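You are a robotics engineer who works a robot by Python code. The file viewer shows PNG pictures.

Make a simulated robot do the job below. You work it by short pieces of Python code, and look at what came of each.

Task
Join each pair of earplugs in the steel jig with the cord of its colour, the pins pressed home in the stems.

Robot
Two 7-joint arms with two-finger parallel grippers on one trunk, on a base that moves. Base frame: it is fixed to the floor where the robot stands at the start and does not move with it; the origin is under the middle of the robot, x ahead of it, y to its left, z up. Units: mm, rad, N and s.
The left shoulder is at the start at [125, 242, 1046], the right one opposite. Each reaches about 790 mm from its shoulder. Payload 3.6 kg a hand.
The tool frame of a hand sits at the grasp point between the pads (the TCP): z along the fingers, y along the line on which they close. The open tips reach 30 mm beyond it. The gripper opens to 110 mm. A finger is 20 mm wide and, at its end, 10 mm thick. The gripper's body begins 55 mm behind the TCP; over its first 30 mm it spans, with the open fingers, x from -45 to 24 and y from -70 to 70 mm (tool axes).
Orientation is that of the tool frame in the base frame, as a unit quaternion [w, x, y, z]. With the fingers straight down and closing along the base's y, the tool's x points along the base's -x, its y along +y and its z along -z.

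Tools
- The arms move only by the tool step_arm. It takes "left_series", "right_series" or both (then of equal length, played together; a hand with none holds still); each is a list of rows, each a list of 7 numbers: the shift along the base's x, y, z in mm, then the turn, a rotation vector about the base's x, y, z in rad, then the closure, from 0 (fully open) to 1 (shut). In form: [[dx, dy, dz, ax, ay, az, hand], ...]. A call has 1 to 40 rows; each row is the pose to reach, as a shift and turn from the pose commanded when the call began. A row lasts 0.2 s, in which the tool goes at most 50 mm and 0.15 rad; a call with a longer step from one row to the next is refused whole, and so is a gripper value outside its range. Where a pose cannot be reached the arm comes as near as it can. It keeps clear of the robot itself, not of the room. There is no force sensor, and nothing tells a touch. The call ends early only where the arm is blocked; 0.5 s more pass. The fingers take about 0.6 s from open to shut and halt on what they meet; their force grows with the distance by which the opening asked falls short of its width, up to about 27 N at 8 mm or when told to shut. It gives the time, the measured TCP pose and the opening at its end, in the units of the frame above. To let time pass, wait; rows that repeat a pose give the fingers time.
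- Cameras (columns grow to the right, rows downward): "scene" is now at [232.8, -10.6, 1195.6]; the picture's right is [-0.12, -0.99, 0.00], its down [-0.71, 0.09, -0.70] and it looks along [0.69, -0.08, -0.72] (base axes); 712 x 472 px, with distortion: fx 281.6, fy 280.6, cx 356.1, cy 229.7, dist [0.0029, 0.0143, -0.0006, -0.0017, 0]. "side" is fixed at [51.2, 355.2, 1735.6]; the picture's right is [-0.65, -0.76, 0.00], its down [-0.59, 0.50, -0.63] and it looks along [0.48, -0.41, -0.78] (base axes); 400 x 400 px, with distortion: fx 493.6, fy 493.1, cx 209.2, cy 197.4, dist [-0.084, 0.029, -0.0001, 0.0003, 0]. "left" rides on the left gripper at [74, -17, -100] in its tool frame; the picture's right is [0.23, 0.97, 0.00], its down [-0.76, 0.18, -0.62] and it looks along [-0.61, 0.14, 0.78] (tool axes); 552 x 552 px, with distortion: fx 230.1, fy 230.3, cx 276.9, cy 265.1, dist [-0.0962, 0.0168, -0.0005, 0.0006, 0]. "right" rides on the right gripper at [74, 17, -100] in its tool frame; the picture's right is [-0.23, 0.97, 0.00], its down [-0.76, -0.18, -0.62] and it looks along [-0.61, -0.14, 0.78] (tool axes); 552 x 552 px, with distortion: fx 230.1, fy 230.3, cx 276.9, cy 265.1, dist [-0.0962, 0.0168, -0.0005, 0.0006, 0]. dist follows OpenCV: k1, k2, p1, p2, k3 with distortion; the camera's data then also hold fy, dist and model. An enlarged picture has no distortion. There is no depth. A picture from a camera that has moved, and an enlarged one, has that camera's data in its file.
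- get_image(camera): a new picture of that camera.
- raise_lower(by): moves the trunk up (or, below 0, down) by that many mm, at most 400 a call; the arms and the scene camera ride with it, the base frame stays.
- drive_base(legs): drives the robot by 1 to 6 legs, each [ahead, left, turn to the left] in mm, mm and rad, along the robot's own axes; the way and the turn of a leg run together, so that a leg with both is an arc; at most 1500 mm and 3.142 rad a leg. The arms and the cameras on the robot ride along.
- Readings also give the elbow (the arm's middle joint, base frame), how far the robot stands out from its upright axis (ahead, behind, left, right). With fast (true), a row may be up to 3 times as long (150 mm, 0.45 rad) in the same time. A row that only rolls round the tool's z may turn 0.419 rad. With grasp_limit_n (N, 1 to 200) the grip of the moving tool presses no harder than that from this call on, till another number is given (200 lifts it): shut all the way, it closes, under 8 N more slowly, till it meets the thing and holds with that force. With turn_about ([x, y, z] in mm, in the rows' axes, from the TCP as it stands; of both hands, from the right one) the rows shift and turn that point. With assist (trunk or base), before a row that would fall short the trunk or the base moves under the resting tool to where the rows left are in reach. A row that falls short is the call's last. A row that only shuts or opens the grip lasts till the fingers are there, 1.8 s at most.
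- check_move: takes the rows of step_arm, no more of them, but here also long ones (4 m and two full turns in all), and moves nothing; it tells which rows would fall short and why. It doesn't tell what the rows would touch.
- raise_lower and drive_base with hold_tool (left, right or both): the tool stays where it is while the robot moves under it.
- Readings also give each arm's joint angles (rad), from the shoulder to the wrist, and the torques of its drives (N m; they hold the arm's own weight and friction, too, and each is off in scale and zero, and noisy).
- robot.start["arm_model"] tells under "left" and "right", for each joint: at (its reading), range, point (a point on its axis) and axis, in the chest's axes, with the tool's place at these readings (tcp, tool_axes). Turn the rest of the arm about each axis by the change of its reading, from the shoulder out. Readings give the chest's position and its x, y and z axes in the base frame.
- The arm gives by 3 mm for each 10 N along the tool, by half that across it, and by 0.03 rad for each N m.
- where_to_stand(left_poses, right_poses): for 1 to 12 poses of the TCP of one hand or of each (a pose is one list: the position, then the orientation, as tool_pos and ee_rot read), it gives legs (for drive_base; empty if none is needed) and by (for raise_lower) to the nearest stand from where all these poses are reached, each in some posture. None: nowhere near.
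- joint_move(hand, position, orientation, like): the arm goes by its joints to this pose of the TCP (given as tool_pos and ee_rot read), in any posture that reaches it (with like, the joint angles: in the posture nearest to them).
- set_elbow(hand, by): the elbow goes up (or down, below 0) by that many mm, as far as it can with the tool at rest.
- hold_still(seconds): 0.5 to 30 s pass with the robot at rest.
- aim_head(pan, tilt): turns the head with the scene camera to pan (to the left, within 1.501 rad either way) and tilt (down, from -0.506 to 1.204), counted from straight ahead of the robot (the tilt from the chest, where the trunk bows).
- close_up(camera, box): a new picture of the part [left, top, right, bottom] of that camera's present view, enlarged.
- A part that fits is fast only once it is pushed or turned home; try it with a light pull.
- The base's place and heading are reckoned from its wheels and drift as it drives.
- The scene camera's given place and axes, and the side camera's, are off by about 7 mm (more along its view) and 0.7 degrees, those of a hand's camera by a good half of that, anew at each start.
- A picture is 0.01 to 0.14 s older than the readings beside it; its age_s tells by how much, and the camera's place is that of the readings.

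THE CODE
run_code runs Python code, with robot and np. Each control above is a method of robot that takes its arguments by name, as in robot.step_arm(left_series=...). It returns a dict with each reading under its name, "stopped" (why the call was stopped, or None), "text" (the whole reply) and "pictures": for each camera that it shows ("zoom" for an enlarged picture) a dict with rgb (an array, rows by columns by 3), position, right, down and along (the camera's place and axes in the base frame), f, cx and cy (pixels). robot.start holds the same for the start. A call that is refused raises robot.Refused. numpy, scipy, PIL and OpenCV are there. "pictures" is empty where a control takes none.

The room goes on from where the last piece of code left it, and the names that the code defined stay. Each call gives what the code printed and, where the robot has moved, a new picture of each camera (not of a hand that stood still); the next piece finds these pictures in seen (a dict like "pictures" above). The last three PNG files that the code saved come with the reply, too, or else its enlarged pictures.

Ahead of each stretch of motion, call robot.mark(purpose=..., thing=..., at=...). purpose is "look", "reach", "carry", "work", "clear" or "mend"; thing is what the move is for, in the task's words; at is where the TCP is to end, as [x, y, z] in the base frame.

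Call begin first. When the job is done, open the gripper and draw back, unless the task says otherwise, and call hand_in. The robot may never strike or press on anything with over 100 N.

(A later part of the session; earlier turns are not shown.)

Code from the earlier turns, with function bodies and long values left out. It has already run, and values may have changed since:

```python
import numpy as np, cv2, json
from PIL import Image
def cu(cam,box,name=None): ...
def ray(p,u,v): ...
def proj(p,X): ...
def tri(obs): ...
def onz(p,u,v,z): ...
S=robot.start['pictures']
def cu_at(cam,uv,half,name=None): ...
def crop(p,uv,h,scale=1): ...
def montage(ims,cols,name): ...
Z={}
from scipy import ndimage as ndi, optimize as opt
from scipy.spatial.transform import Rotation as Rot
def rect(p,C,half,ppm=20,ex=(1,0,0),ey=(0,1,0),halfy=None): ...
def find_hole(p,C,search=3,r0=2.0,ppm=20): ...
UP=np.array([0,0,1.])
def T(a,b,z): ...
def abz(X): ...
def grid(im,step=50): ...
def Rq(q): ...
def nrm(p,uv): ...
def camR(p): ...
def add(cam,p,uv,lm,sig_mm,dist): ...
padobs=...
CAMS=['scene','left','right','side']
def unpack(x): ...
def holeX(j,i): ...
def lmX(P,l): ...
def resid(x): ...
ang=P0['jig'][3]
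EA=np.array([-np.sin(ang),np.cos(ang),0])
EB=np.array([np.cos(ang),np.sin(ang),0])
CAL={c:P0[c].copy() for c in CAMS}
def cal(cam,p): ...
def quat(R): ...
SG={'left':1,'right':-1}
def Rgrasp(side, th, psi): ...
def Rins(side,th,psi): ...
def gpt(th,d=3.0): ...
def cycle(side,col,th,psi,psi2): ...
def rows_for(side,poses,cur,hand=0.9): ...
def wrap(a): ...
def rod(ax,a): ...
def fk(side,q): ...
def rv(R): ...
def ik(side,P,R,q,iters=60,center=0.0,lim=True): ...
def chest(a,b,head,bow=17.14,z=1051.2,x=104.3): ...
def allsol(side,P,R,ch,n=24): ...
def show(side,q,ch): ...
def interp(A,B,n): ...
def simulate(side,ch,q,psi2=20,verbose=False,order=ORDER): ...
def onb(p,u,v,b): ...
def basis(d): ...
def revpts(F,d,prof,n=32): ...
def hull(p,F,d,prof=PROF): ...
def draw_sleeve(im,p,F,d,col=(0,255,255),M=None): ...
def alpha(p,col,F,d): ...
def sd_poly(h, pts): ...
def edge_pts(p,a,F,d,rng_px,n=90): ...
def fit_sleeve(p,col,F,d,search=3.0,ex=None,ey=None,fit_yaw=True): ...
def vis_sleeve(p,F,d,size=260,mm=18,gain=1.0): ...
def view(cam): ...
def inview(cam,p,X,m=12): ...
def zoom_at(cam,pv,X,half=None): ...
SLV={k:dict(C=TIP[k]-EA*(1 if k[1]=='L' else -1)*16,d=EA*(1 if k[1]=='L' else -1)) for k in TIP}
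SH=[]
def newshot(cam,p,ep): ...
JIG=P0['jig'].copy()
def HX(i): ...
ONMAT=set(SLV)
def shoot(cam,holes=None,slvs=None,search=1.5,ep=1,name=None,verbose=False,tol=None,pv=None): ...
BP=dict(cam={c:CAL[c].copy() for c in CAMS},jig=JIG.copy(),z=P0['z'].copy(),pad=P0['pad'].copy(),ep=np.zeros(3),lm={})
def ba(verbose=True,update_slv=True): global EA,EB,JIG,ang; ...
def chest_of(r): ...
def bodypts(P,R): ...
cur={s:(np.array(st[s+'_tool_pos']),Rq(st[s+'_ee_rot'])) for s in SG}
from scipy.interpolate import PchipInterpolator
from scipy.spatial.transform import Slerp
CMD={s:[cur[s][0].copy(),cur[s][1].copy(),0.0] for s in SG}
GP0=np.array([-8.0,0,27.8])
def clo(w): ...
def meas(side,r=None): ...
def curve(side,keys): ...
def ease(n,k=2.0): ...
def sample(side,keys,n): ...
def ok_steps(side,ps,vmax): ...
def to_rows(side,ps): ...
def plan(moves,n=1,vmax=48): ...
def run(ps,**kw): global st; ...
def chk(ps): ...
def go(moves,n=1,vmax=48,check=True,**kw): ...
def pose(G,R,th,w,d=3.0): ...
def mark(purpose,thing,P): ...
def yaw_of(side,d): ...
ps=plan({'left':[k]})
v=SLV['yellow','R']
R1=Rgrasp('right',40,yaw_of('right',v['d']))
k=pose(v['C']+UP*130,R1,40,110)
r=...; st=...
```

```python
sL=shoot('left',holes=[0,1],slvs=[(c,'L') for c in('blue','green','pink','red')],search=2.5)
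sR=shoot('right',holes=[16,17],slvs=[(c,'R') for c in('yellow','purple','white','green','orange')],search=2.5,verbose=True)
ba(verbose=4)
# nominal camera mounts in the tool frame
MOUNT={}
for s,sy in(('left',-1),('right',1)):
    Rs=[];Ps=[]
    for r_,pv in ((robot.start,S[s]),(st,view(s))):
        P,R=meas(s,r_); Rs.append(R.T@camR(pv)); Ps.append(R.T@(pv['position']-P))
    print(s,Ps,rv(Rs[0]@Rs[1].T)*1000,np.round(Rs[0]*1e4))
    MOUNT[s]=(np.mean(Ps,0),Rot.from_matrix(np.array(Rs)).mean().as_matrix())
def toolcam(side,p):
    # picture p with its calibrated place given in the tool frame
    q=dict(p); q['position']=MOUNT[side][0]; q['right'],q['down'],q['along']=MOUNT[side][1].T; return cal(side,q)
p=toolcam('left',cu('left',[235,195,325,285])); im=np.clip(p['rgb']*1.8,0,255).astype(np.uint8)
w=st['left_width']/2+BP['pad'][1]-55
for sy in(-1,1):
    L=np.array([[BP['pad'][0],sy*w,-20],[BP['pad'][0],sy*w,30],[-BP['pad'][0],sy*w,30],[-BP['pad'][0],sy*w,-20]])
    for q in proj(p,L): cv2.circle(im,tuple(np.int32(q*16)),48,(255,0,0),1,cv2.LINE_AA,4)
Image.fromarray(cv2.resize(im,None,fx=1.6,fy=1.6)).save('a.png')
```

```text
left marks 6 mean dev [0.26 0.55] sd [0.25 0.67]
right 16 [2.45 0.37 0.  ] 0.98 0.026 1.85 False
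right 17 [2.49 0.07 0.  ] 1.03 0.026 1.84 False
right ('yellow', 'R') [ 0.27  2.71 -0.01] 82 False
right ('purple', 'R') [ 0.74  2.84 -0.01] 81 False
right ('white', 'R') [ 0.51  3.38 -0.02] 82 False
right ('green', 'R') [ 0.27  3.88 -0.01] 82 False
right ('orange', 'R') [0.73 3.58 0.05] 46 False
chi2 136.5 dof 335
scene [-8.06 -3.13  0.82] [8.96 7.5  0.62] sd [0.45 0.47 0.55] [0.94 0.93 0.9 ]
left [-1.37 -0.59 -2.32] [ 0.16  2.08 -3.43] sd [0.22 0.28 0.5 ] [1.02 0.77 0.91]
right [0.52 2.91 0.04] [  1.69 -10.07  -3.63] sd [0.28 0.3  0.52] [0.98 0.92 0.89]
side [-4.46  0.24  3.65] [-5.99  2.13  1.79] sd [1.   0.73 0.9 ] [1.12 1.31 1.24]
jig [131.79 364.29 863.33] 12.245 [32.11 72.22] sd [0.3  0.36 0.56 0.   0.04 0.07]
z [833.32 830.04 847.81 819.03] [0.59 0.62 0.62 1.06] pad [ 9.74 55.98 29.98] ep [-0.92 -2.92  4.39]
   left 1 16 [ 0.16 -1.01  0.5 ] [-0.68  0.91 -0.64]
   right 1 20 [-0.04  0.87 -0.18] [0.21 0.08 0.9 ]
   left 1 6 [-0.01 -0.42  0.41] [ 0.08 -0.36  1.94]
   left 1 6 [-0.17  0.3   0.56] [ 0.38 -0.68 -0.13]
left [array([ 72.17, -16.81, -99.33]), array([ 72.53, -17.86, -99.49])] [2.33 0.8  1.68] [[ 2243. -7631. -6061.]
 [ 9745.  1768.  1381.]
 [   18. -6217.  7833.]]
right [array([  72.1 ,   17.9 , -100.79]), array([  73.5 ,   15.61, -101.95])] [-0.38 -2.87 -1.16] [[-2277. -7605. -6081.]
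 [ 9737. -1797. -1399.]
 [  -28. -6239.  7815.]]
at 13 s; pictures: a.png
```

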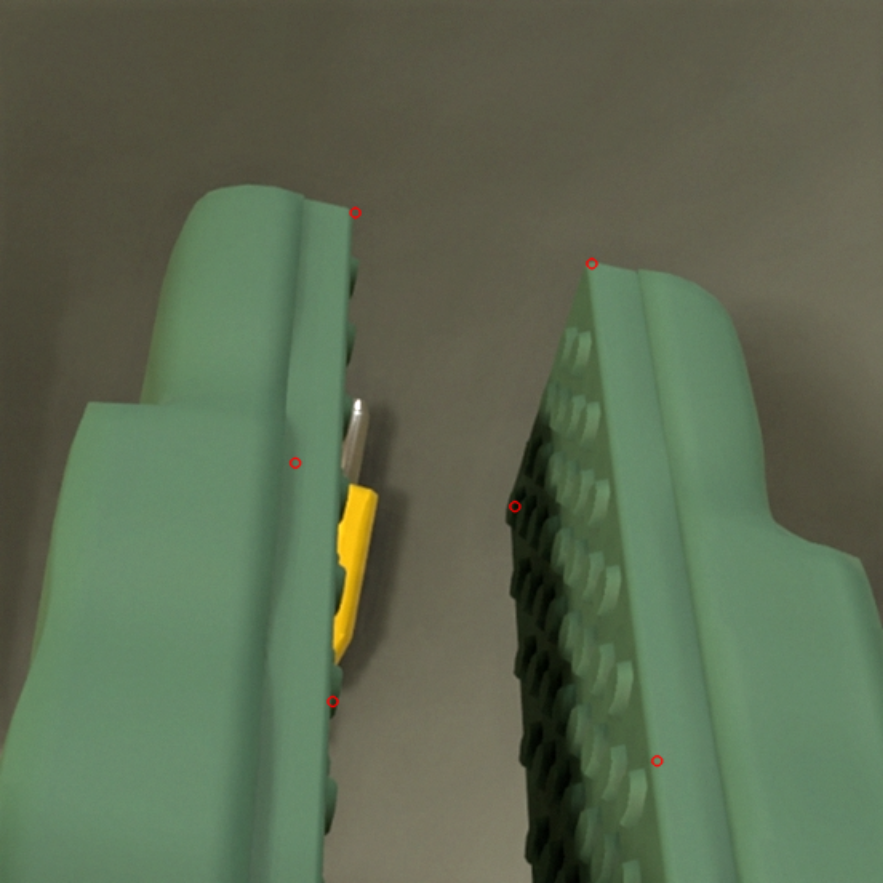

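```python
for i in range(2):
    for s in SG:
        r=robot.get_image(camera=s); print(r['text'] if i==0 and s=='left' else '',r['pictures'][s]['position'],r['pictures'][s]['along']*1000)
print(seen['right']['position'],seen['right']['along']*1000)
print(st['right_tool_pos'],CMD['right'][0],st['left_tool_pos'],CMD['left'][0])
for s in SG:
    for r_ in (robot.start,st):
        ch=chest_of(r_); p,R,_,_=fk(s,r_[s+'_joint angles']); P,Rm=meas(s,r_)
        print(s,'fk-reading',ch[0]+ch[1]@p-P,rv(ch[1]@R@Rm.T)*1000)
```

```text
taken [ 369.7  193.  1028.6] [ 126.4   93.9 -987.5]
 [ 466.7 -357.6 1113.7] [ 143.3  -11.3 -989.6]
 [ 369.7  193.  1028.6] [ 126.4   93.9 -987.5]
 [ 466.7 -357.6 1113.7] [ 143.3  -11.3 -989.6]
[ 466.7 -357.6 1113.7] [ 143.3  -11.3 -989.6]
[483.4, -363.6, 988.3] [ 483.97 -363.56  989.3 ] [385.1, 208.3, 906.1] [385.15 206.36 903.87]
left fk-reading [-1.48 -1.07  0.05] [-2.83  0.83 -3.07]
left fk-reading [-1.05 -0.21 -1.73] [ 0.81 -0.12 -0.86]
right fk-reading [-0.92  0.19  1.01] [ 2.06 -1.72  0.8 ]
right fk-reading [0.81 1.24 0.52] [-0.23 -2.29 -4.16]
at 13 s; pictures: none, as the robot has not moved
```

```python
Fy=np.diag([1,-1,1.])
mp=(MOUNT['right'][0]+Fy@MOUNT['left'][0])/2; mp=(mp*2+np.array([73.7,17.2,-100]))/3
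Rl=Fy@MOUNT['left'][1]@np.diag([-1,1,1.]); mR=Rot.from_matrix(np.array([MOUNT['right'][1],Rl])).mean().as_matrix()
MOUNT={'right':(mp,mR),'left':(Fy@mp,Fy@mR@np.diag([-1,1,1.]))}; print(mp,mR*1000)
PADOBS=[]  # side, xy, sx, sy, half opening, sigma
for cam,side,sy,sx,x,y in padobs:
    if cam!='scene': PADOBS.append((side,nrm(Z[cam,side,sy],(x,y)),sx,sy,robot.start[side+'_width']/2,0.2/160))
for sx,sy,x,y in((1,-1,353,209),(1,1,588,263),(-1,1,506,510)): PADOBS.append(('left',nrm(p,(x/1.6,y/1.6)),sx,sy,6.9,0.15/150))
for s in SH: s['obs']=[o for o in s['obs'] if o[0][0]!='pad']
BP['pad']=np.array([9.8,1.0,30.])
SIG={'left':[0.9]*3+[0.002]*3,'right':[0.9]*3+[0.002]*3,'scene':[0.6]*3+[0.0015]*3,'side':[0.01]*3+[1e-5]*3}
def ba(verbose=True):
    global JIG,EA,EB,ang
    lms=sorted({o[0] for s in SH for o in s['obs'] if o[0][0] in('slv','cor')},key=str); li={l:i for i,l in enumerate(lms)}
    x0=np.concatenate([BP['cam'][c] for c in CAMS]+[BP['jig'],BP['z'],BP['pad'],BP['ep']]+[BP['lm'][l] for l in lms]+[s.get('dx',np.zeros(6)) for s in SH])
    oL=40; oS=oL+2*len(lms)
    zi=np.array([0 if l[0]=='slv' else {'mat':1,'jig':2,'tab':3}[l[1][:3]] for l in lms])
    def idx(l): return l[1] if l[0]=='hole' else 18+li[l]
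    pre=[(np.array([idx(o[0]) for o in s['obs']]),np.array([o[1] for o in s['obs']]),np.array([o[2] for o in s['obs']])) for s in SH]
    def res(x):
        X=np.concatenate([np.array([holeX(x[24:30],i) for i in range(18)]),np.c_[x[oL:oS].reshape(-1,2),x[30:34][zi]]])
        e=x[37:40]; X0=X@rod([0,0,1],e[2]).T+[e[0],e[1],0]; r=[]
        Rc=Rot.from_rotvec(x[:24].reshape(4,6)[:,3:]).as_matrix(); D=x[oS:].reshape(-1,6); Rs=Rot.from_rotvec(D[:,3:]).as_matrix()
        for n,(s,(ii,xy,sg)) in enumerate(zip(SH,pre)):
            ci=CAMS.index(s['cam']); pv=np.array([0,0,125. if s['cam'] in SG else 0])
            c=((X0 if s['ep']==0 else X)[ii]-s['pos'])@s['R']
            c=(c-pv-D[n,:3])@Rs[n]+pv
            c=(c-x[6*ci:6*ci+3])@Rc[ci]
            e2=((c[:,:2]/c[:,2:]-xy)/sg[:,None]).ravel()
            r.append(e2/np.sqrt(np.sqrt(1+e2*e2/4))); r.append(D[n]/np.array(SIG[s['cam']]))
        for side,xy,sx,sy,hw,sg in PADOBS:
            ci=CAMS.index(side); c=(np.array([sx*x[34],sy*(hw+x[35]),x[36]])-MOUNT[side][0])@MOUNT[side][1]; c=(c-x[6*ci:6*ci+3])@Rc[ci]; r.append((c[:2]/c[2]-xy)/sg)
        for ci,c in enumerate(CAMS):
            f=1 if c in('scene','side') else 0.55
            r.append(x[6*ci:6*ci+6]/(f*np.array([4,4,6,.008,.008,.008])))
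        r.append((x[34:37]-[9.9,0.8,30])/[0.3,0.4,0.1]); r.append(x[37:40]/[5,5,0.02]); r.append([(x[30]-x[31]-3.25)/0.2,(x[28]-32)/0.01,(x[29]-72)/0.01])
        return np.concatenate(r)
    f=opt.least_squares(res,x0,method='lm',x_scale='jac',max_nfev=20*len(x0)); x=f.x
    sd=np.sqrt(np.diag(np.linalg.pinv(f.jac.T@f.jac)))
    for ci,c in enumerate(CAMS): BP['cam'][c]=x[6*ci:6*ci+6].copy(); CAL[c]=BP['cam'][c]
    BP['jig']=x[24:30].copy();BP['z']=x[30:34].copy();BP['pad']=x[34:37].copy();BP['ep']=x[37:40].copy(); JIG=BP['jig']
    for l in lms:
        BP['lm'][l]=x[oL+2*li[l]:oL+2*li[l]+2].copy()
        if l[0]=='slv' and l[1] in ONMAT and l[1] not in MOVED: SLV[l[1]]['C']=np.r_[BP['lm'][l],x[30]]
    for n,s in enumerate(SH): s['dx']=x[oS+6*n:oS+6*n+6].copy()
    ang=JIG[3]; EA=np.array([-np.sin(ang),np.cos(ang),0]); EB=np.array([np.cos(ang),np.sin(ang),0])
    if verbose:
        print('chi2',round(2*f.cost,1),'dof',len(f.fun)-len(x))
        for ci,c in enumerate(CAMS): print(c,x[6*ci:6*ci+3],x[6*ci+3:6*ci+6]*1000,'sd',sd[6*ci:6*ci+3],sd[6*ci+3:6*ci+6]*1000)
        print('jig',abz(HX(0)),np.degrees(ang).round(3),JIG[4:],'sd',sd[24:30]);print('z',BP['z'],sd[30:34],'pad',BP['pad'],'ep',BP['ep']*[1,1,1000])
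        for s in SH[-verbose if verbose is not True else 0:]: print('  ',s['cam'],s['ep'],len(s['obs']),abz(s['R']@s['dx'][:3]),abz(s['R']@s['dx'][3:])*1000)
MOVED=set()
sR=shoot('right',holes=[16,17],slvs=[(c,'R') for c in('yellow','purple','white','green')],search=5,name='a.png')
sS=shoot('scene',holes=[0,3,8,12,17],slvs=[(c,'R') for c in('yellow','purple','white','green','red')],search=4)
ba()
```

```text
[  72.95   17.1  -100.26] [[-226.72 -761.99 -606.6 ]
 [ 973.96 -178.35 -139.98]
 [  -1.52 -622.54  782.59]]
Traceback (most recent call last):
  File "code30", line 9, in <module>
    for sx,sy,x,y in((1,-1,353,209),(1,1,588,263),(-1,1,506,510)): PADOBS.append(('left',nrm(p,(x/1.6,y/1.6)),sx,sy,6.9,0.15/150))
                                                                                         ~~~^^^^^^^^^^^^^^^^^
  File "code10", line 3, in nrm
    d=ray(p,*uv); return np.array([d@p['right'],d@p['down']])/(d@p['along'])
  File "code3", line 4, in ray
    if p.get('dist') is not None and np.any(p['dist']):
       ^^^^^
AttributeError: 'numpy.ndarray' object has no attribute 'get'
at 13 s; pictures: none, as the robot has not moved
```

```python
pz=cu('left',[235,195,325,285])
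for sx,sy,x,y in((1,-1,353,209),(1,1,588,263),(-1,1,506,510)): PADOBS.append(('left',nrm(pz,(x/1.6,y/1.6)),sx,sy,6.9,0.15/150))
for s in SH: s['obs']=[o for o in s['obs'] if o[0][0]!='pad']
BP['pad']=np.array([9.8,1.0,30.])
SIG={'left':[0.9]*3+[0.002]*3,'right':[0.9]*3+[0.002]*3,'scene':[0.6]*3+[0.0015]*3,'side':[0.01]*3+[1e-5]*3}
def ba(verbose=True):
    global JIG,EA,EB,ang
    lms=sorted({o[0] for s in SH for o in s['obs'] if o[0][0] in('slv','cor')},key=str); li={l:i for i,l in enumerate(lms)}
    x0=np.concatenate([BP['cam'][c] for c in CAMS]+[BP['jig'],BP['z'],BP['pad'],BP['ep']]+[BP['lm'][l] for l in lms]+[s.get('dx',np.zeros(6)) for s in SH])
    oL=40; oS=oL+2*len(lms)
    zi=np.array([0 if l[0]=='slv' else {'mat':1,'jig':2,'tab':3}[l[1][:3]] for l in lms])
    def idx(l): return l[1] if l[0]=='hole' else 18+li[l]
    pre=[(np.array([idx(o[0]) for o in s['obs']]),np.array([o[1] for o in s['obs']]),np.array([o[2] for o in s['obs']])) for s in SH]
    def res(x):
        X=np.concatenate([np.array([holeX(x[24:30],i) for i in range(18)]),np.c_[x[oL:oS].reshape(-1,2),x[30:34][zi]]])
        e=x[37:40]; X0=X@rod([0,0,1],e[2]).T+[e[0],e[1],0]; r=[]
        Rc=Rot.from_rotvec(x[:24].reshape(4,6)[:,3:]).as_matrix(); D=x[oS:].reshape(-1,6); Rs=Rot.from_rotvec(D[:,3:]).as_matrix()
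        for n,(s,(ii,xy,sg)) in enumerate(zip(SH,pre)):
            ci=CAMS.index(s['cam']); pv=np.array([0,0,125. if s['cam'] in SG else 0])
            c=((X0 if s['ep']==0 else X)[ii]-s['pos'])@s['R']
            c=(c-pv-D[n,:3])@Rs[n]+pv
            c=(c-x[6*ci:6*ci+3])@Rc[ci]
            e2=((c[:,:2]/c[:,2:]-xy)/sg[:,None]).ravel()
            r.append(e2/np.sqrt(np.sqrt(1+e2*e2/4))); r.append(D[n]/np.array(SIG[s['cam']]))
        for side,xy,sx,sy,hw,sg in PADOBS:
            ci=CAMS.index(side); c=(np.array([sx*x[34],sy*(hw+x[35]),x[36]])-MOUNT[side][0])@MOUNT[side][1]; c=(c-x[6*ci:6*ci+3])@Rc[ci]; r.append((c[:2]/c[2]-xy)/sg)
        for ci,c in enumerate(CAMS):
            f=1 if c in('scene','side') else 0.55
            r.append(x[6*ci:6*ci+6]/(f*np.array([4,4,6,.008,.008,.008])))
        r.append((x[34:37]-[9.9,0.8,30])/[0.3,0.4,0.1]); r.append(x[37:40]/[5,5,0.02]); r.append([(x[30]-x[31]-3.25)/0.2,(x[28]-32)/0.01,(x[29]-72)/0.01])
        return np.concatenate(r)
    f=opt.least_squares(res,x0,method='lm',x_scale='jac',max_nfev=20*len(x0)); x=f.x
    sd=np.sqrt(np.diag(np.linalg.pinv(f.jac.T@f.jac)))
    for ci,c in enumerate(CAMS): BP['cam'][c]=x[6*ci:6*ci+6].copy(); CAL[c]=BP['cam'][c]
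    BP['jig']=x[24:30].copy();BP['z']=x[30:34].copy();BP['pad']=x[34:37].copy();BP['ep']=x[37:40].copy(); JIG=BP['jig']
    for l in lms:
        BP['lm'][l]=x[oL+2*li[l]:oL+2*li[l]+2].copy()
        if l[0]=='slv' and l[1] in ONMAT and l[1] not in MOVED: SLV[l[1]]['C']=np.r_[BP['lm'][l],x[30]]
    for n,s in enumerate(SH): s['dx']=x[oS+6*n:oS+6*n+6].copy()
    ang=JIG[3]; EA=np.array([-np.sin(ang),np.cos(ang),0]); EB=np.array([np.cos(ang),np.sin(ang),0])
    if verbose:
        print('chi2',round(2*f.cost,1),'dof',len(f.fun)-len(x))
        for ci,c in enumerate(CAMS): print(c,x[6*ci:6*ci+3],x[6*ci+3:6*ci+6]*1000,'sd',sd[6*ci:6*ci+3],sd[6*ci+3:6*ci+6]*1000)
        print('jig',abz(HX(0)),np.degrees(ang).round(3),JIG[4:],'sd',sd[24:30]);print('z',BP['z'],sd[30:34],'pad',BP['pad'],'ep',BP['ep']*[1,1,1000])
        for s in SH[-verbose if verbose is not True else 0:]: print('  ',s['cam'],s['ep'],len(s['obs']),abz(s['R']@s['dx'][:3]),abz(s['R']@s['dx'][3:])*1000)
MOVED=set()
sR=shoot('right',holes=[16,17],slvs=[(c,'R') for c in('yellow','purple','white','green')],search=5,name='a.png')
sS=shoot('scene',holes=[0,3,8,12,17],slvs=[(c,'R') for c in('yellow','purple','white','green','red')],search=4)
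ba()
```

```text
right marks 6 mean dev [-0.67  2.38] sd [0.18 0.39]
scene marks 10 mean dev [-0.    0.04] sd [0.1  0.05]
chi2 114.2 dof 369
scene [-8.   -3.71  2.38] [ 8.36  6.32 -0.81] sd [0.54 0.59 0.57] [1.09 1.08 1.08]
left [-1.57 -0.37 -1.64] [ 1.87  2.82 -5.  ] sd [0.19 0.24 0.38] [1.44 1.12 1.03]
right [1.25 3.65 1.22] [ 1.61 -8.5  -4.74] sd [0.24 0.25 0.35] [1.41 1.33 1.06]
side [-4.23 -0.07  6.89] [-6.22  1.42  0.24] sd [1.01 0.72 0.58] [0.52 0.98 1.04]
jig [130.37 364.58 863.74] 12.355 [32. 72.] sd [0.46 0.39 0.47 0.   0.01 0.01]
z [833.76 830.47 848.31 819.5 ] [0.48 0.51 0.53 1.  ] pad [ 9.81  0.92 29.99] ep [-0.54 -3.1   4.19]
   scene 0 39 [ 0.01 -0.06 -0.05] [-0.35 -0.24 -0.31]
   left 0 13 [-0.29 -0.13  1.14] [-0.37 -0.12  0.95]
   right 0 20 [0.31 0.07 0.27] [ 1.15 -1.49  0.19]
   side 0 34 [ 0.  0. -0.] [ 0.  0. -0.]
   scene 1 32 [-0.03  0.07  0.05] [-0.06  0.1   0.15]
   left 1 16 [ 0.14 -0.61 -1.1 ] [-1.74  1.26  1.32]
   right 1 20 [-0.    0.64  0.6 ] [ 0.9   0.12 -0.57]
   left 1 6 [-0.26 -0.1  -0.02] [ 1.05  1.42 -2.44]
   left 1 6 [-0.97 -0.1  -0.18] [ 1.51  0.97 -0.07]
   right 1 6 [ 0.61 -0.21 -0.69] [-0.11  0.6   1.16]
   scene 1 10 [0.21 0.08 0.05] [ 0.18 -0.14  0.02]
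at 13 s; pictures: a.png
```

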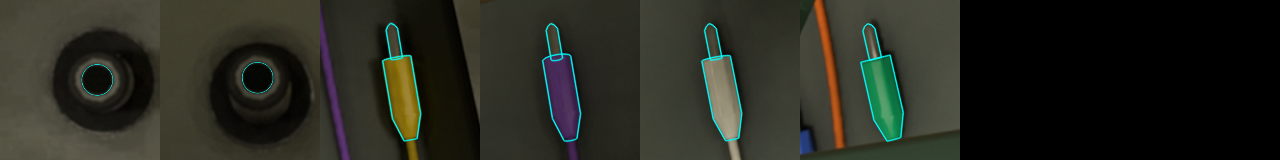

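```python
import copy
save=copy.deepcopy((BP,[s['dx'] for s in SH],SIG))
for t,r_ in((0.03,0.0001),(0.3,0.0007),(0.5,0.0015)):
    for c in('left','right','scene'): SIG[c]=[t]*3+[r_]*3
    print('sigma',t,r_); ba(verbose=7)
```

```text
sigma 0.03 0.0001
chi2 644.1 dof 369
scene [-8.32 -5.04  1.74] [ 8.04  6.5  -0.47] sd [0.11 0.16 0.12] [0.33 0.18 0.13]
left [-1.5  -0.89 -2.44] [-2.06  3.87 -4.71] sd [0.09 0.09 0.17] [0.45 0.29 0.24]
right [1.19 3.57 0.02] [-2.08 -7.72 -3.55] sd [0.1  0.13 0.14] [0.47 0.26 0.18]
side [-5.27 -1.53  5.97] [-6.72  1.84  0.07] sd [0.52 0.45 0.22] [0.43 0.47 0.31]
jig [130.85 364.93 865.02] 12.315 [32. 72.] sd [0.05 0.05 0.14 0.   0.01 0.01]
z [835.09 831.84 849.22 821.74] [0.18 0.26 0.28 0.87] pad [ 9.9   1.15 29.89] ep [-0.25 -3.22  4.62]
   scene 1 32 [-0.   -0.02  0.01] [ 0.05  0.05 -0.01]
   left 1 16 [ 0.02 -0.07 -0.06] [0.11 0.01 0.09]
   right 1 20 [-0.    0.1   0.09] [-0.25  0.23 -0.32]
   left 1 6 [0.05 0.03 0.02] [-0.05  0.04 -0.03]
   left 1 6 [-0.07 -0.01 -0.02] [ 0.04 -0.05 -0.03]
   right 1 6 [-0.01 -0.01 -0.01] [ 0.01 -0.01  0.01]
   scene 1 10 [ 0.01 -0.03 -0.01] [0.16 0.07 0.02]
sigma 0.3 0.0007
chi2 176.8 dof 369
scene [-8.09 -3.72  2.17] [ 9.16  6.47 -0.49] sd [0.26 0.34 0.33] [0.68 0.54 0.51]
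left [-1.57 -0.67 -2.01] [-0.76  2.96 -5.19] sd [0.11 0.15 0.31] [0.84 0.56 0.55]
right [1.37 3.71 0.93] [ 0.94 -9.   -4.71] sd [0.13 0.17 0.3 ] [0.76 0.58 0.55]
side [-4.02 -0.14  6.51] [-5.91  1.09  0.87] sd [0.67 0.54 0.38] [0.49 0.65 0.54]
jig [130.52 364.76 864.01] 12.338 [32. 72.] sd [0.18 0.15 0.3  0.   0.01 0.01]
z [834.12 830.84 848.45 820.  ] [0.31 0.37 0.38 0.93] pad [ 9.83  0.99 29.91] ep [-0.44 -3.09  4.15]
   scene 1 32 [-0.04 -0.02  0.02] [0.   0.07 0.18]
   left 1 16 [ 0.21 -0.43 -0.98] [-0.14  0.49  0.79]
   right 1 20 [-0.05  0.43  0.48] [ 0.08  0.67 -0.57]
   left 1 6 [ 0.03  0.11 -0.01] [ 0.25  0.07 -1.46]
   left 1 6 [-0.69  0.08 -0.21] [0.43 0.05 0.41]
   right 1 6 [ 0.4  -0.12 -0.41] [0.25 0.41 0.31]
   scene 1 10 [ 0.13 -0.04  0.  ] [ 0.18 -0.08  0.09]
sigma 0.5 0.0015
chi2 132.8 dof 369
scene [-8.1  -3.73  2.32] [ 8.54  6.44 -0.64] sd [0.4  0.47 0.45] [1.06 0.99 0.98]
left [-1.56 -0.47 -1.77] [ 0.99  2.77 -4.94] sd [0.16 0.21 0.35] [1.22 0.91 0.85]
right [1.3  3.68 1.13] [ 1.43 -8.7  -4.77] sd [0.2  0.22 0.33] [1.16 1.03 0.88]
side [-4.29 -0.09  6.8 ] [-6.11  1.44  0.5 ] sd [0.85 0.6  0.46] [0.51 0.84 0.82]
jig [130.5  364.66 863.83] 12.343 [32. 72.] sd [0.29 0.24 0.36 0.   0.01 0.01]
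z [833.88 830.59 848.36 819.67] [0.37 0.42 0.43 0.95] pad [ 9.82  0.94 29.96] ep [-0.5  -3.14  4.19]
   scene 1 32 [-0.03  0.04  0.04] [-0.07  0.08  0.15]
   left 1 16 [ 0.19 -0.5  -1.09] [-1.03  1.03  1.19]
   right 1 20 [0.01 0.54 0.55] [ 0.56  0.38 -0.69]
   left 1 6 [-0.12  0.02 -0.02] [ 0.77  0.77 -2.18]
   left 1 6 [-0.82  0.01 -0.19] [1.18 0.42 0.12]
   right 1 6 [ 0.54 -0.16 -0.56] [0.36 0.86 0.75]
   scene 1 10 [0.2  0.04 0.04] [ 0.17 -0.14  0.03]
at 13 s; pictures: none, as the robot has not moved
```

```python
SIG.update(left=[0.6]*3+[0.0015]*3,right=[0.6]*3+[0.0015]*3,scene=[0.25]*3+[0.0006]*3); ba(verbose=False)
def solve_shot(s):
    X=np.array([HX(o[0][1]) if o[0][0]=='hole' else np.r_[BP['lm'][o[0]],BP['z'][0]] for o in s['obs']]).reshape(-1,3)
    xy=np.array([o[1] for o in s['obs']]).reshape(-1,2); sg=np.array([o[2] for o in s['obs']]); pv=np.array([0,0,125. if s['cam'] in SG else 0]); Rc=Rot.from_rotvec(CAL[s['cam']][3:]).as_matrix()
    def res(D):
        c=(X-s['pos'])@s['R']; c=(c-pv-D[:3])@Rot.from_rotvec(D[3:]).as_matrix()+pv; c=(c-CAL[s['cam']][:3])@Rc
        e=((c[:,:2]/c[:,2:]-xy)/sg[:,None]).ravel()
        return np.r_[e/np.sqrt(np.sqrt(1+e*e/4)),D/np.array(SIG[s['cam']])]
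    f=opt.least_squares(res,np.zeros(6),x_scale=[1,1,1,.001,.001,.001]); s['dx']=f.x; s['cov']=np.linalg.inv(f.jac.T@f.jac); s['chi']=2*f.cost
    return s
def nominal_of(s):
    D=s['dx']; pv=np.array([0,0,125. if s['cam'] in SG else 0]); Rs=Rot.from_rotvec(D[3:]).as_matrix()
    return s['pos']+s['R']@(pv+D[:3]-Rs@pv), s['R']@Rs
def tool_of(s):
    pos,R=nominal_of(s); Rt=R@MOUNT[s['cam']][1].T; return pos-Rt@MOUNT[s['cam']][0],Rt
def truecam(s,p):
    pos,R=nominal_of(s); q=dict(p); q['position']=pos; q['right'],q['down'],q['along']=R.T; return cal(s['cam'],q)
TRUE={};LAST={}
def locate(side,holes=None,slvs=None,search=2.5,name=None,verbose=False):
    s=solve_shot(shoot(side,holes,slvs,search=search,name=name,verbose=verbose)); P,R=tool_of(s); TRUE[side]=(P,R); LAST[side]=s
    g=P+R@GP0; gc=CMD[side][0]+CMD[side][1]@GP0
    M=np.stack([EA,EB,UP])@s['R']
    print(side,'tip point',abz(g),'- cmd',abz(g-gc),(abz(rv(R@CMD[side][1].T))*1000).round(1),'sd',np.sqrt(np.diag(M@s['cov'][:3,:3]@M.T)),'chi',round(s['chi'],1))
    return P,R
def corr(side,k,rot=False):
    # command that brings the real hand to pose k, given the last camera fix
    P,R=TRUE[side]; Pc,Rc,_=CMD[side]
    off=(P+R@GP0)-(Pc+Rc@GP0); Rn=(Rc@R.T@k[1]) if rot else k[1]
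    return (k[0]+k[1]@GP0-off-Rn@GP0,Rn,k[2])
locate('left',[0,1],[(c,'L') for c in('blue','green','pink','red')]); locate('right',[16,17],[(c,'R') for c in('yellow','purple','white','green')])
GR={}
def grasp_pose(side,col,th,w,up=0,psi=None,db=0,s=8.5,d=3.0):
    v=SLV[col,side[0].upper()]; R=Rgrasp(side,th,yaw_of(side,v['d']) if psi is None else psi)
    return pose(v['C']+(8-s)*v['d']+UP*up+EB*db,R,th,w,d)
kL=corr('left',grasp_pose('left','yellow',42,14,up=2.0)); kR=corr('right',grasp_pose('right','yellow',40,9,up=23,psi=0,db=-0.3))
mark('reach','ends of the yellow cord',kR[0])
r=go({'left':[kL],'right':[kR]},n=6)
```

```text
left marks 6 mean dev [0.86 0.26] sd [0.06 0.19]
left tip point [133.11 420.53 878.99] - cmd [ 1.2  -0.32  1.13] [-0.1 -2.   0.4] sd [0.08 0.09 0.16] chi 6.7
right marks 6 mean dev [-0.76  0.31] sd [0.1  0.17]
right tip point [-469.12  395.45  962.83] - cmd [ 1.22  0.84 -0.03] [0.9 2.4 1.8] sd [0.18 0.18 0.24] chi 6.4
left t 15.3 err [-0.34  0.75  2.3 ] [-0. -3.  2.] w 13.8 q [ 1.53  0.63 -1.87  1.8   1.97 -2.42  0.56]
right t 15.3 err [ 0.74  0.91 -0.37] [ 3.  1. -1.] w 9.5 q [ 1.82  0.6  -2.18  1.93  2.02 -2.11  0.54]
at 15 s; pictures: scene, right, left, side, 349_zoom.png, 350_zoom.png, 351_zoom.png
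```

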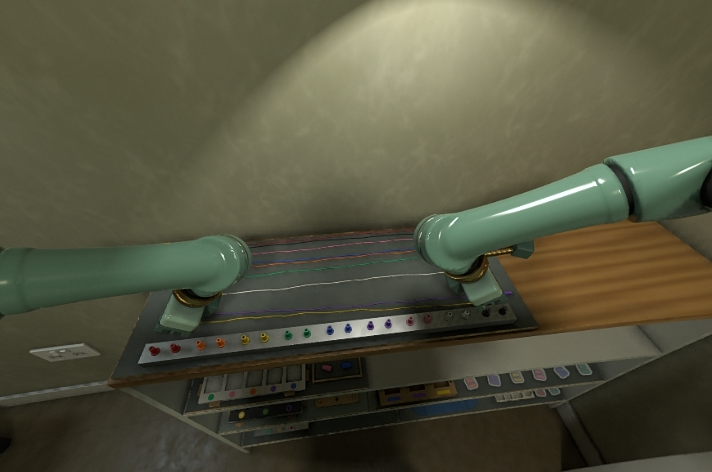

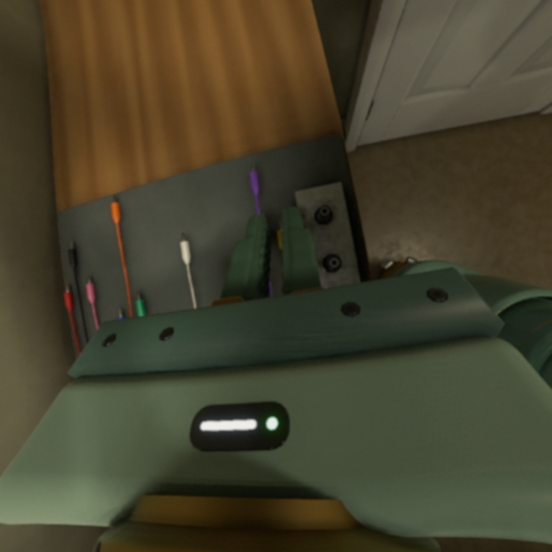

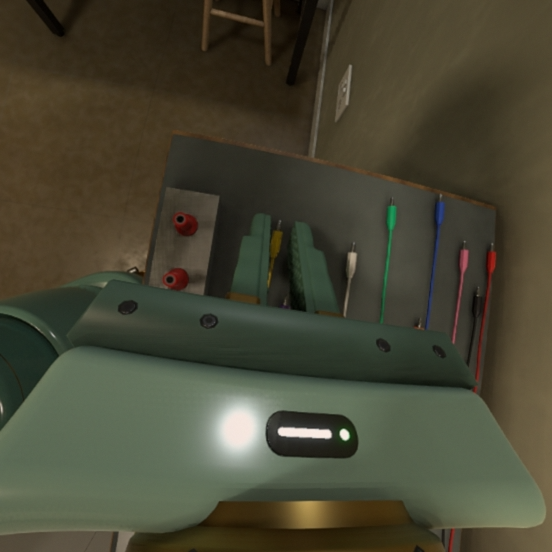

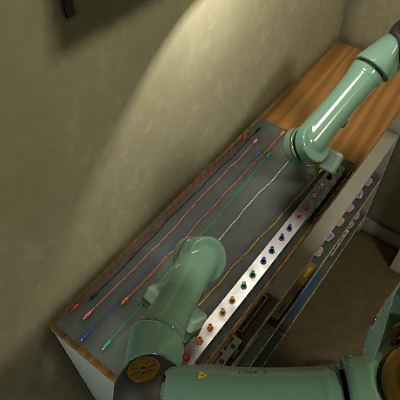

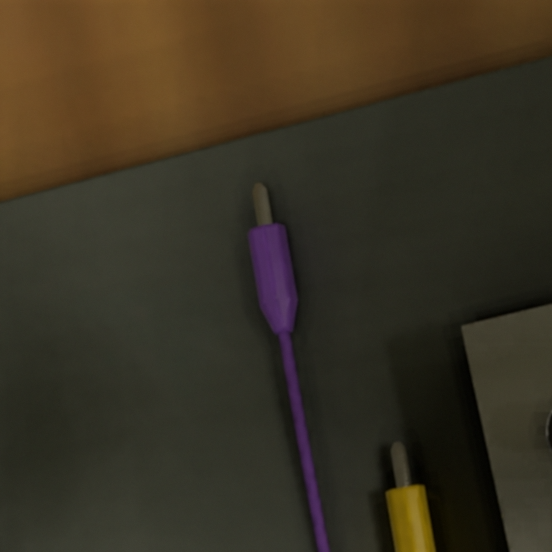

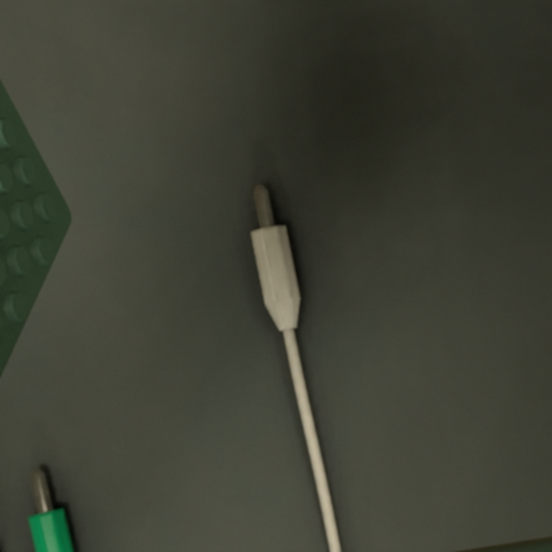

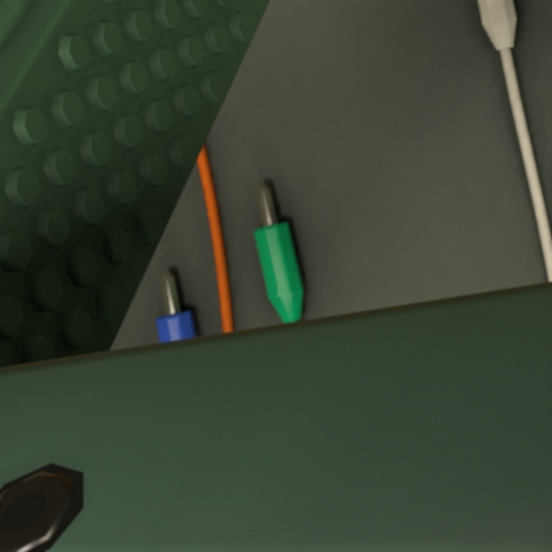

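```python
locate('left',[0,1],[(c,'L') for c in('white','blue','green','pink','red')]); locate('right',[16,17],[(c,'R') for c in('purple','white','orange','pink','red')])
ba(verbose=4)
for s_ in SG:
    P,R=tool_of(LAST[s_]); TRUE[s_]=(P,R)
    k=grasp_pose(s_,'yellow',42 if s_=='left' else 40,10); print(s_,'to go',abz(k[0]+k[1]@GP0-P-R@GP0))
BOX={'left':[235,195,325,285],'right':[229,190,319,280]}
def padview(side,gain=1.8):
    pz=cu(side,BOX[side]); pt=toolcam(side,pz); im=np.clip(pz['rgb']*gain,0,255).astype(np.uint8); w=st[side+'_width']/2+BP['pad'][1]
    for sy in(-1,1):
        for sx in (-1,1): cv2.circle(im,tuple(np.int32(proj(pt,[sx*BP['pad'][0],sy*w,30])*16)),40,(255,0,0),1,cv2.LINE_AA,4)
    return pz,im
pzR,imR=padview('right',2.5);pzL,imL=padview('left')
draw_sleeve(imL,truecam(LAST['left'],pzL),SLV['yellow','L']['C']+8*SLV['yellow','L']['d'],SLV['yellow','L']['d'])
montage([cv2.resize(i,None,fx=1.4,fy=1.4) for i in(imR,imL)],2,'a.png')
```

```text
left marks 7 mean dev [0.4  1.46] sd [0.29 0.42]
left tip point [130.09 420.67 836.36] - cmd [ 0.93 -0.13  1.67] [-0.1 -4.2  1.1] sd [0.03 0.05 0.12] chi 44.4
right marks 2 mean dev [-1.    1.96] sd [0.12 0.05]
right tip point [-468.74  396.27  856.16] - cmd [ 0.83  1.34 -0.67] [-1.7  4.1  1.1] sd [0.26 0.28 0.34] chi 15.6
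chi2 190.1 dof 411
scene [-8.06 -3.8   2.35] [ 9.26  6.24 -0.74] sd [0.3  0.39 0.36] [0.66 0.56 0.55]
left [-1.6  -0.52 -1.8 ] [ 0.46  3.01 -5.15] sd [0.14 0.2  0.35] [1.14 0.81 0.77]
right [1.37 3.57 1.13] [ 0.54 -8.94 -5.12] sd [0.19 0.21 0.33] [1.08 0.96 0.81]
side [-3.84  0.07  6.63] [-5.76  0.79  0.53] sd [0.75 0.6  0.44] [0.5  0.73 0.69]
jig [130.38 365.   863.97] 12.355 [32.01 72.  ] sd [0.26 0.21 0.35 0.   0.01 0.01]
z [834.1  830.82 848.52 819.9 ] [0.36 0.41 0.43 0.95] pad [ 9.81  0.94 29.93] ep [-0.66 -3.15  4.34]
   left 1 6 [-0.81  0.25 -0.08] [0.46 0.76 0.38]
   right 1 6 [ 0.46  0.15 -0.53] [-0.34  0.3   0.43]
   left 1 7 [-0.13 -0.84 -0.48] [-0.07 -1.13 -0.71]
   right 1 2 [ 0.59 -1.26  0.04] [-0.1   0.62  0.8 ]
left to go [ 0.22 -0.2  -2.43]
right to go [  0.57  -0.38 -22.18]
at 15 s; pictures: a.png
```

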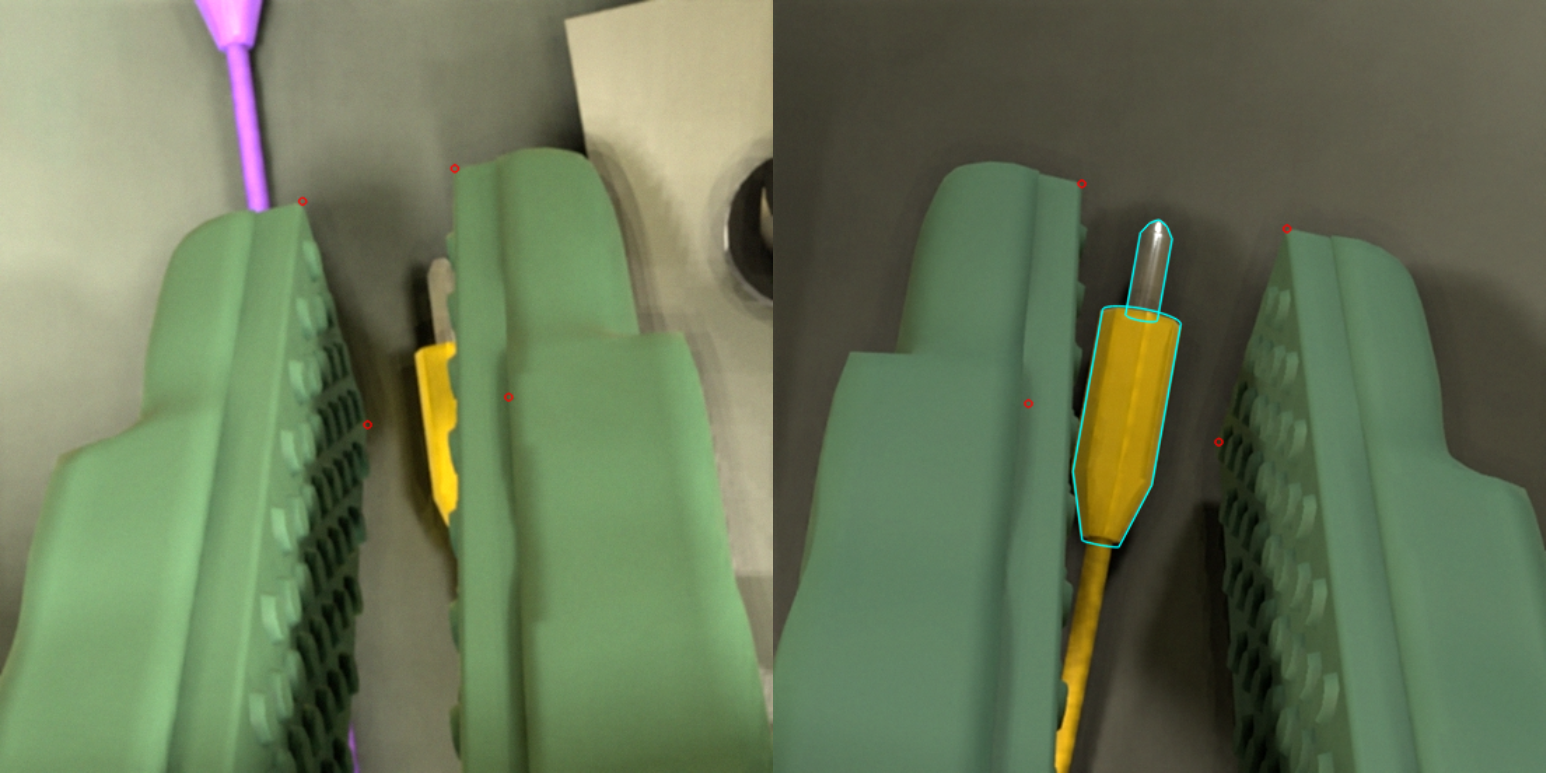

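```python
SH.remove(LAST['right']) if False else SH.pop()
locate('right',[16,17],[(c,'R') for c in('purple','white','orange','pink','red')],search=4.5,verbose=True)
ba(verbose=2)
for s_ in SG:
    P,R=tool_of(LAST[s_]); TRUE[s_]=(P,R)
    k=grasp_pose(s_,'yellow',42 if s_=='left' else 40,10); print(s_,'to go',abz(k[0]+k[1]@GP0-P-R@GP0))
print('sleeve',abz(SLV['yellow','R']['C']),'jig edge',abz(np.r_[BP['lm'][('cor','jigFL')],0]))
pt=truecam(LAST['right'],pzR)
print('jig edge seen',abz(onz(pt,566/1.4,19/1.4,BP['z'][2])),abz(onz(pt,586/1.4,150/1.4,BP['z'][2])),'purple',abz(onz(pt,257/1.4,205/1.4,BP['z'][1]+2)),abz(onz(pt,356/1.4,750/1.4,BP['z'][1]+1)))
Image.fromarray(np.zeros((8,8,3),np.uint8)).save('z.png')
```

```text
right 16 [ 2.3  -0.61  0.  ] 0.9 0.028 1.85 True
right 17 [ 2.29 -0.52  0.  ] 1.03 0.032 1.84 True
right ('purple', 'R') [ 0.71  1.99 -0.01] 81 True
right ('white', 'R') [ 1.02  1.76 -0.01] 82 True
right ('orange', 'R') [ 0.73  1.3  -0.01] 77 True
right ('pink', 'R') [ 1.49  1.97 -0.01] 77 True
right ('red', 'R') [ 0.89  1.19 -0.01] 77 True
right marks 7 mean dev [-0.99  1.78] sd [0.23 0.36]
right tip point [-468.49  395.96  856.75] - cmd [ 1.16  1.12 -0.09] [-2.2  2.1  0.1] sd [0.05 0.05 0.17] chi 40.6
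chi2 213.5 dof 421
scene [-7.99 -3.98  2.46] [ 8.95  6.15 -0.91] sd [0.3  0.38 0.36] [0.64 0.56 0.54]
left [-1.59 -0.49 -1.77] [ 0.63  2.97 -5.23] sd [0.14 0.2  0.34] [1.14 0.81 0.77]
right [1.42 3.72 1.13] [ 1.42 -9.15 -5.38] sd [0.17 0.2  0.32] [1.02 0.88 0.78]
side [-4.   -0.21  6.73] [-6.01  0.91  0.23] sd [0.74 0.59 0.43] [0.48 0.71 0.68]
jig [130.25 365.04 863.95] 12.365 [32.01 72.  ] sd [0.25 0.21 0.35 0.   0.01 0.01]
z [834.04 830.75 848.5  819.78] [0.36 0.41 0.42 0.95] pad [ 9.81  0.94 29.92] ep [-0.67 -3.16  4.32]
   left 1 7 [-0.17 -0.84 -0.49] [ 0.03 -1.15 -0.67]
   right 1 7 [ 1.03 -1.95  0.41] [-0.12 -0.84  0.42]
left to go [ 0.22 -0.19 -2.47]
right to go [  0.09   0.44 -22.64]
sleeve [-468.94  396.43  834.04] jig edge [151.13 380.81   0.  ]
jig edge seen [-498.69  380.87  848.5 ] [-487.88  381.12  848.5 ] purple [-493.59  411.55  832.75] [-443.17  411.18  831.75]
at 15 s; pictures: z.png
```

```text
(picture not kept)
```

```python
def blank(): Image.fromarray(np.zeros((8,8,3),np.uint8)).save('z.png')
kL=corr('left',grasp_pose('left','yellow',42,14)); kR=corr('right',grasp_pose('right','yellow',40,9,psi=0,db=-0.1))
r=go({'left':[kL],'right':[kR]},n=6)
locate('left',[0,1],[(c,'L') for c in('white','blue','green')],search=4); locate('right',[16,17],[(c,'R') for c in('white','orange','pink')],search=4)
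for s_ in SG:
    P,R=TRUE[s_]
    k=grasp_pose(s_,'yellow',42 if s_=='left' else 40,10); print(s_,'to go',abz(k[0]+k[1]@GP0-P-R@GP0))
pzR,imR=padview('right',2.5);pzL,imL=padview('left')
for s_,im,pz in(('left',imL,pzL),('right',imR,pzR)):
    v=SLV['yellow',s_[0].upper()]; draw_sleeve(im,truecam(LAST[s_],pz),v['C']+8*v['d'],v['d'])
montage([imR,imL],2,'a.png')
```

```text
STOPPED stopped in row 6 (right hand): the arm was blocked; the commanded pose is now the measured one
time: 17.1
left_tool_pos: [385.0, 203.8, 859.0]
left_ee_rot: [-0.275, 0.599, 0.717, 0.229]
left_width: 13.8
left_joint angles: [1.525, 0.628, -1.878, 1.798, 1.969, -2.421, 0.564]
left_joint torques: [14.09, 0.15, 6.08, 0.06, -0.28, -0.27, -0.03]
left_elbow: [244.1, 294.7, 1109.5]
right_tool_pos: [488.7, -361.5, 873.7]
right_ee_rot: [0.232, 0.731, -0.581, 0.273]
right_width: 9.5
right_joint angles: [1.798, 0.559, -2.203, 1.885, 2.028, -2.117, 0.532]
right_joint torques: [12.93, 0.22, 5.39, 0.41, -0.08, -0.39, 0.03]
right_elbow: [435.0, -475.4, 1176.8]
left joints allow a turn about the tool's z of: [3.665, -2.618]
right joints allow a turn about the tool's z of: [2.618, -3.84]
trunk travel left (down, up): [-292.0, 471.0]
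robot x, y, heading: [3.5, -174.2, 0.225]
stands out: [510.0, 292.0, 473.0, 461.0]
chest position: [59.0, -162.8, 1177.4]
chest axes: [[0.9633, 0.218, -0.1567], [-0.2207, 0.9753, 0.0], [0.1528, 0.0346, 0.9877]]
head pan, tilt: [-0.122, 0.799]
stopped in row 6 (right hand): the arm was blocked; the commanded pose is now the measured one
left t 17.1 err [ 0.05 -0.46  0.78] [ 1. -1.  3.] w 13.8 q [ 1.52  0.63 -1.88  1.8   1.97 -2.42  0.56]
right t 17.1 err [ 0.13  4.85 13.07] [ 22. -34.   4.] w 9.5 q [ 1.8   0.56 -2.2   1.89  2.03 -2.12  0.53]
left marks 5 mean dev [ 0.01 -0.52] sd [0.17 0.27]
left tip point [130.1  420.18 833.43] - cmd [ 0.88 -0.49  1.22] [ 2.3 -2.4  2.4] sd [0.03 0.05 0.12] chi 8.4
right marks 5 mean dev [-1.36  0.97] sd [0.16 0.96]
right tip point [-469.19  399.69  847.42] - cmd [ 0.44  4.6  13.22] [ 21.1 -37.3   6.2] sd [0.04 0.05 0.16] chi 20.0
left to go [0.04 0.69 0.58]
right to go [  0.63  -3.25 -13.41]
at 17 s; pictures: scene, right, left, side, a.png
```

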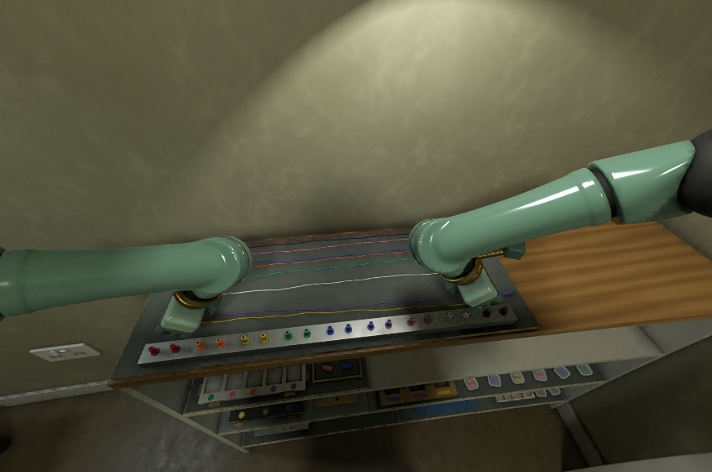

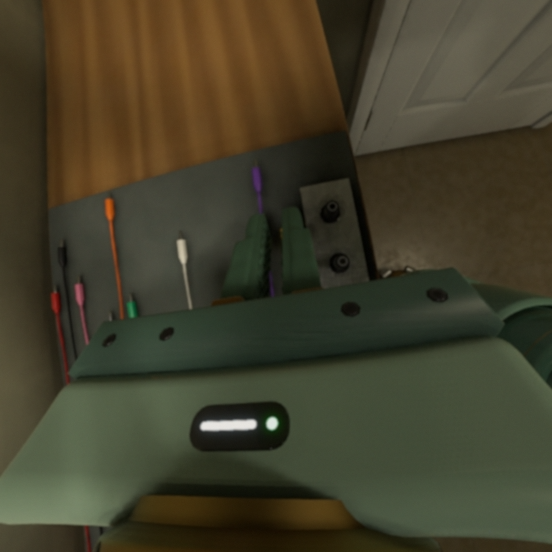

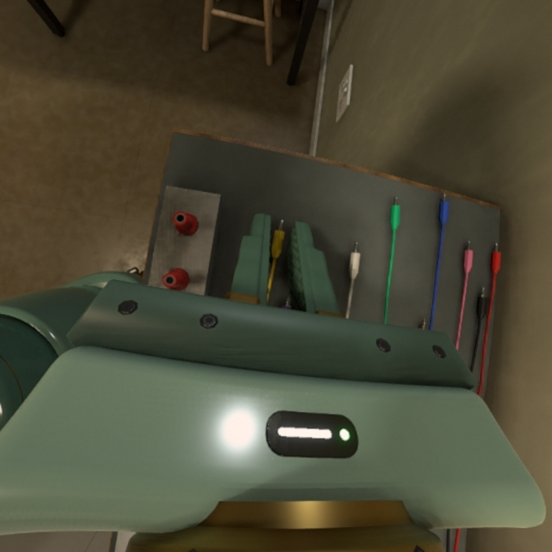

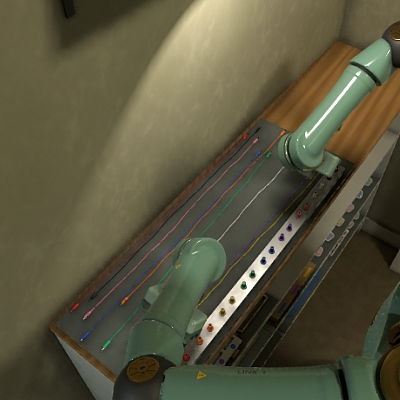

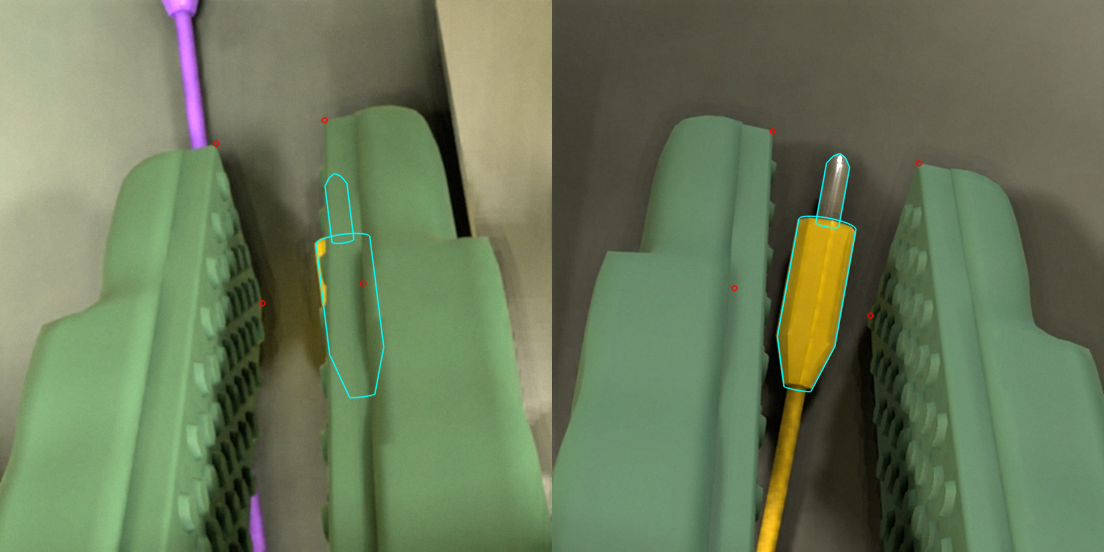

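```python
for s_ in SG: CMD[s_][0],CMD[s_][1]=TRUE[s_][0].copy(),TRUE[s_][1].copy()
kR=grasp_pose('right','yellow',40,9,psi=0,db=-0.1,up=8)
mark('mend','right end of the yellow cord',kR[0])
r=go({'right':[kR]},n=5); print(r['right_joint torques'])
locate('right',[16,17],[(c,'R') for c in('white','orange','pink')],search=4)
k=grasp_pose('right','yellow',40,10); P,R=TRUE['right']; print('to go',abz(k[0]+k[1]@GP0-P-R@GP0))
pzR,imR=padview('right',2.5)
v=SLV['yellow','R']; draw_sleeve(imR,truecam(LAST['right'],pzR),v['C']+8*v['d'],v['d'])
Image.fromarray(imR).save('a.png')
```

```text
right t 18.4 err [-0.13 -1.54  0.05] [-4.  7. -2.] w 9.4 q [ 1.78  0.59 -2.18  1.92  1.97 -2.08  0.53]
[11.82, 0.72, 4.45, 0.89, 0.15, -0.26, 0.01]
right marks 5 mean dev [-0.5  -0.83] sd [0.07 0.34]
right tip point [-468.08  396.34  843.28] - cmd [ 0.47 -0.01  1.27] [-9.  10.4 -1.2] sd [0.04 0.04 0.17] chi 12.3
to go [-0.47  0.1  -9.27]
at 18 s; pictures: scene, right, side, a.png
```

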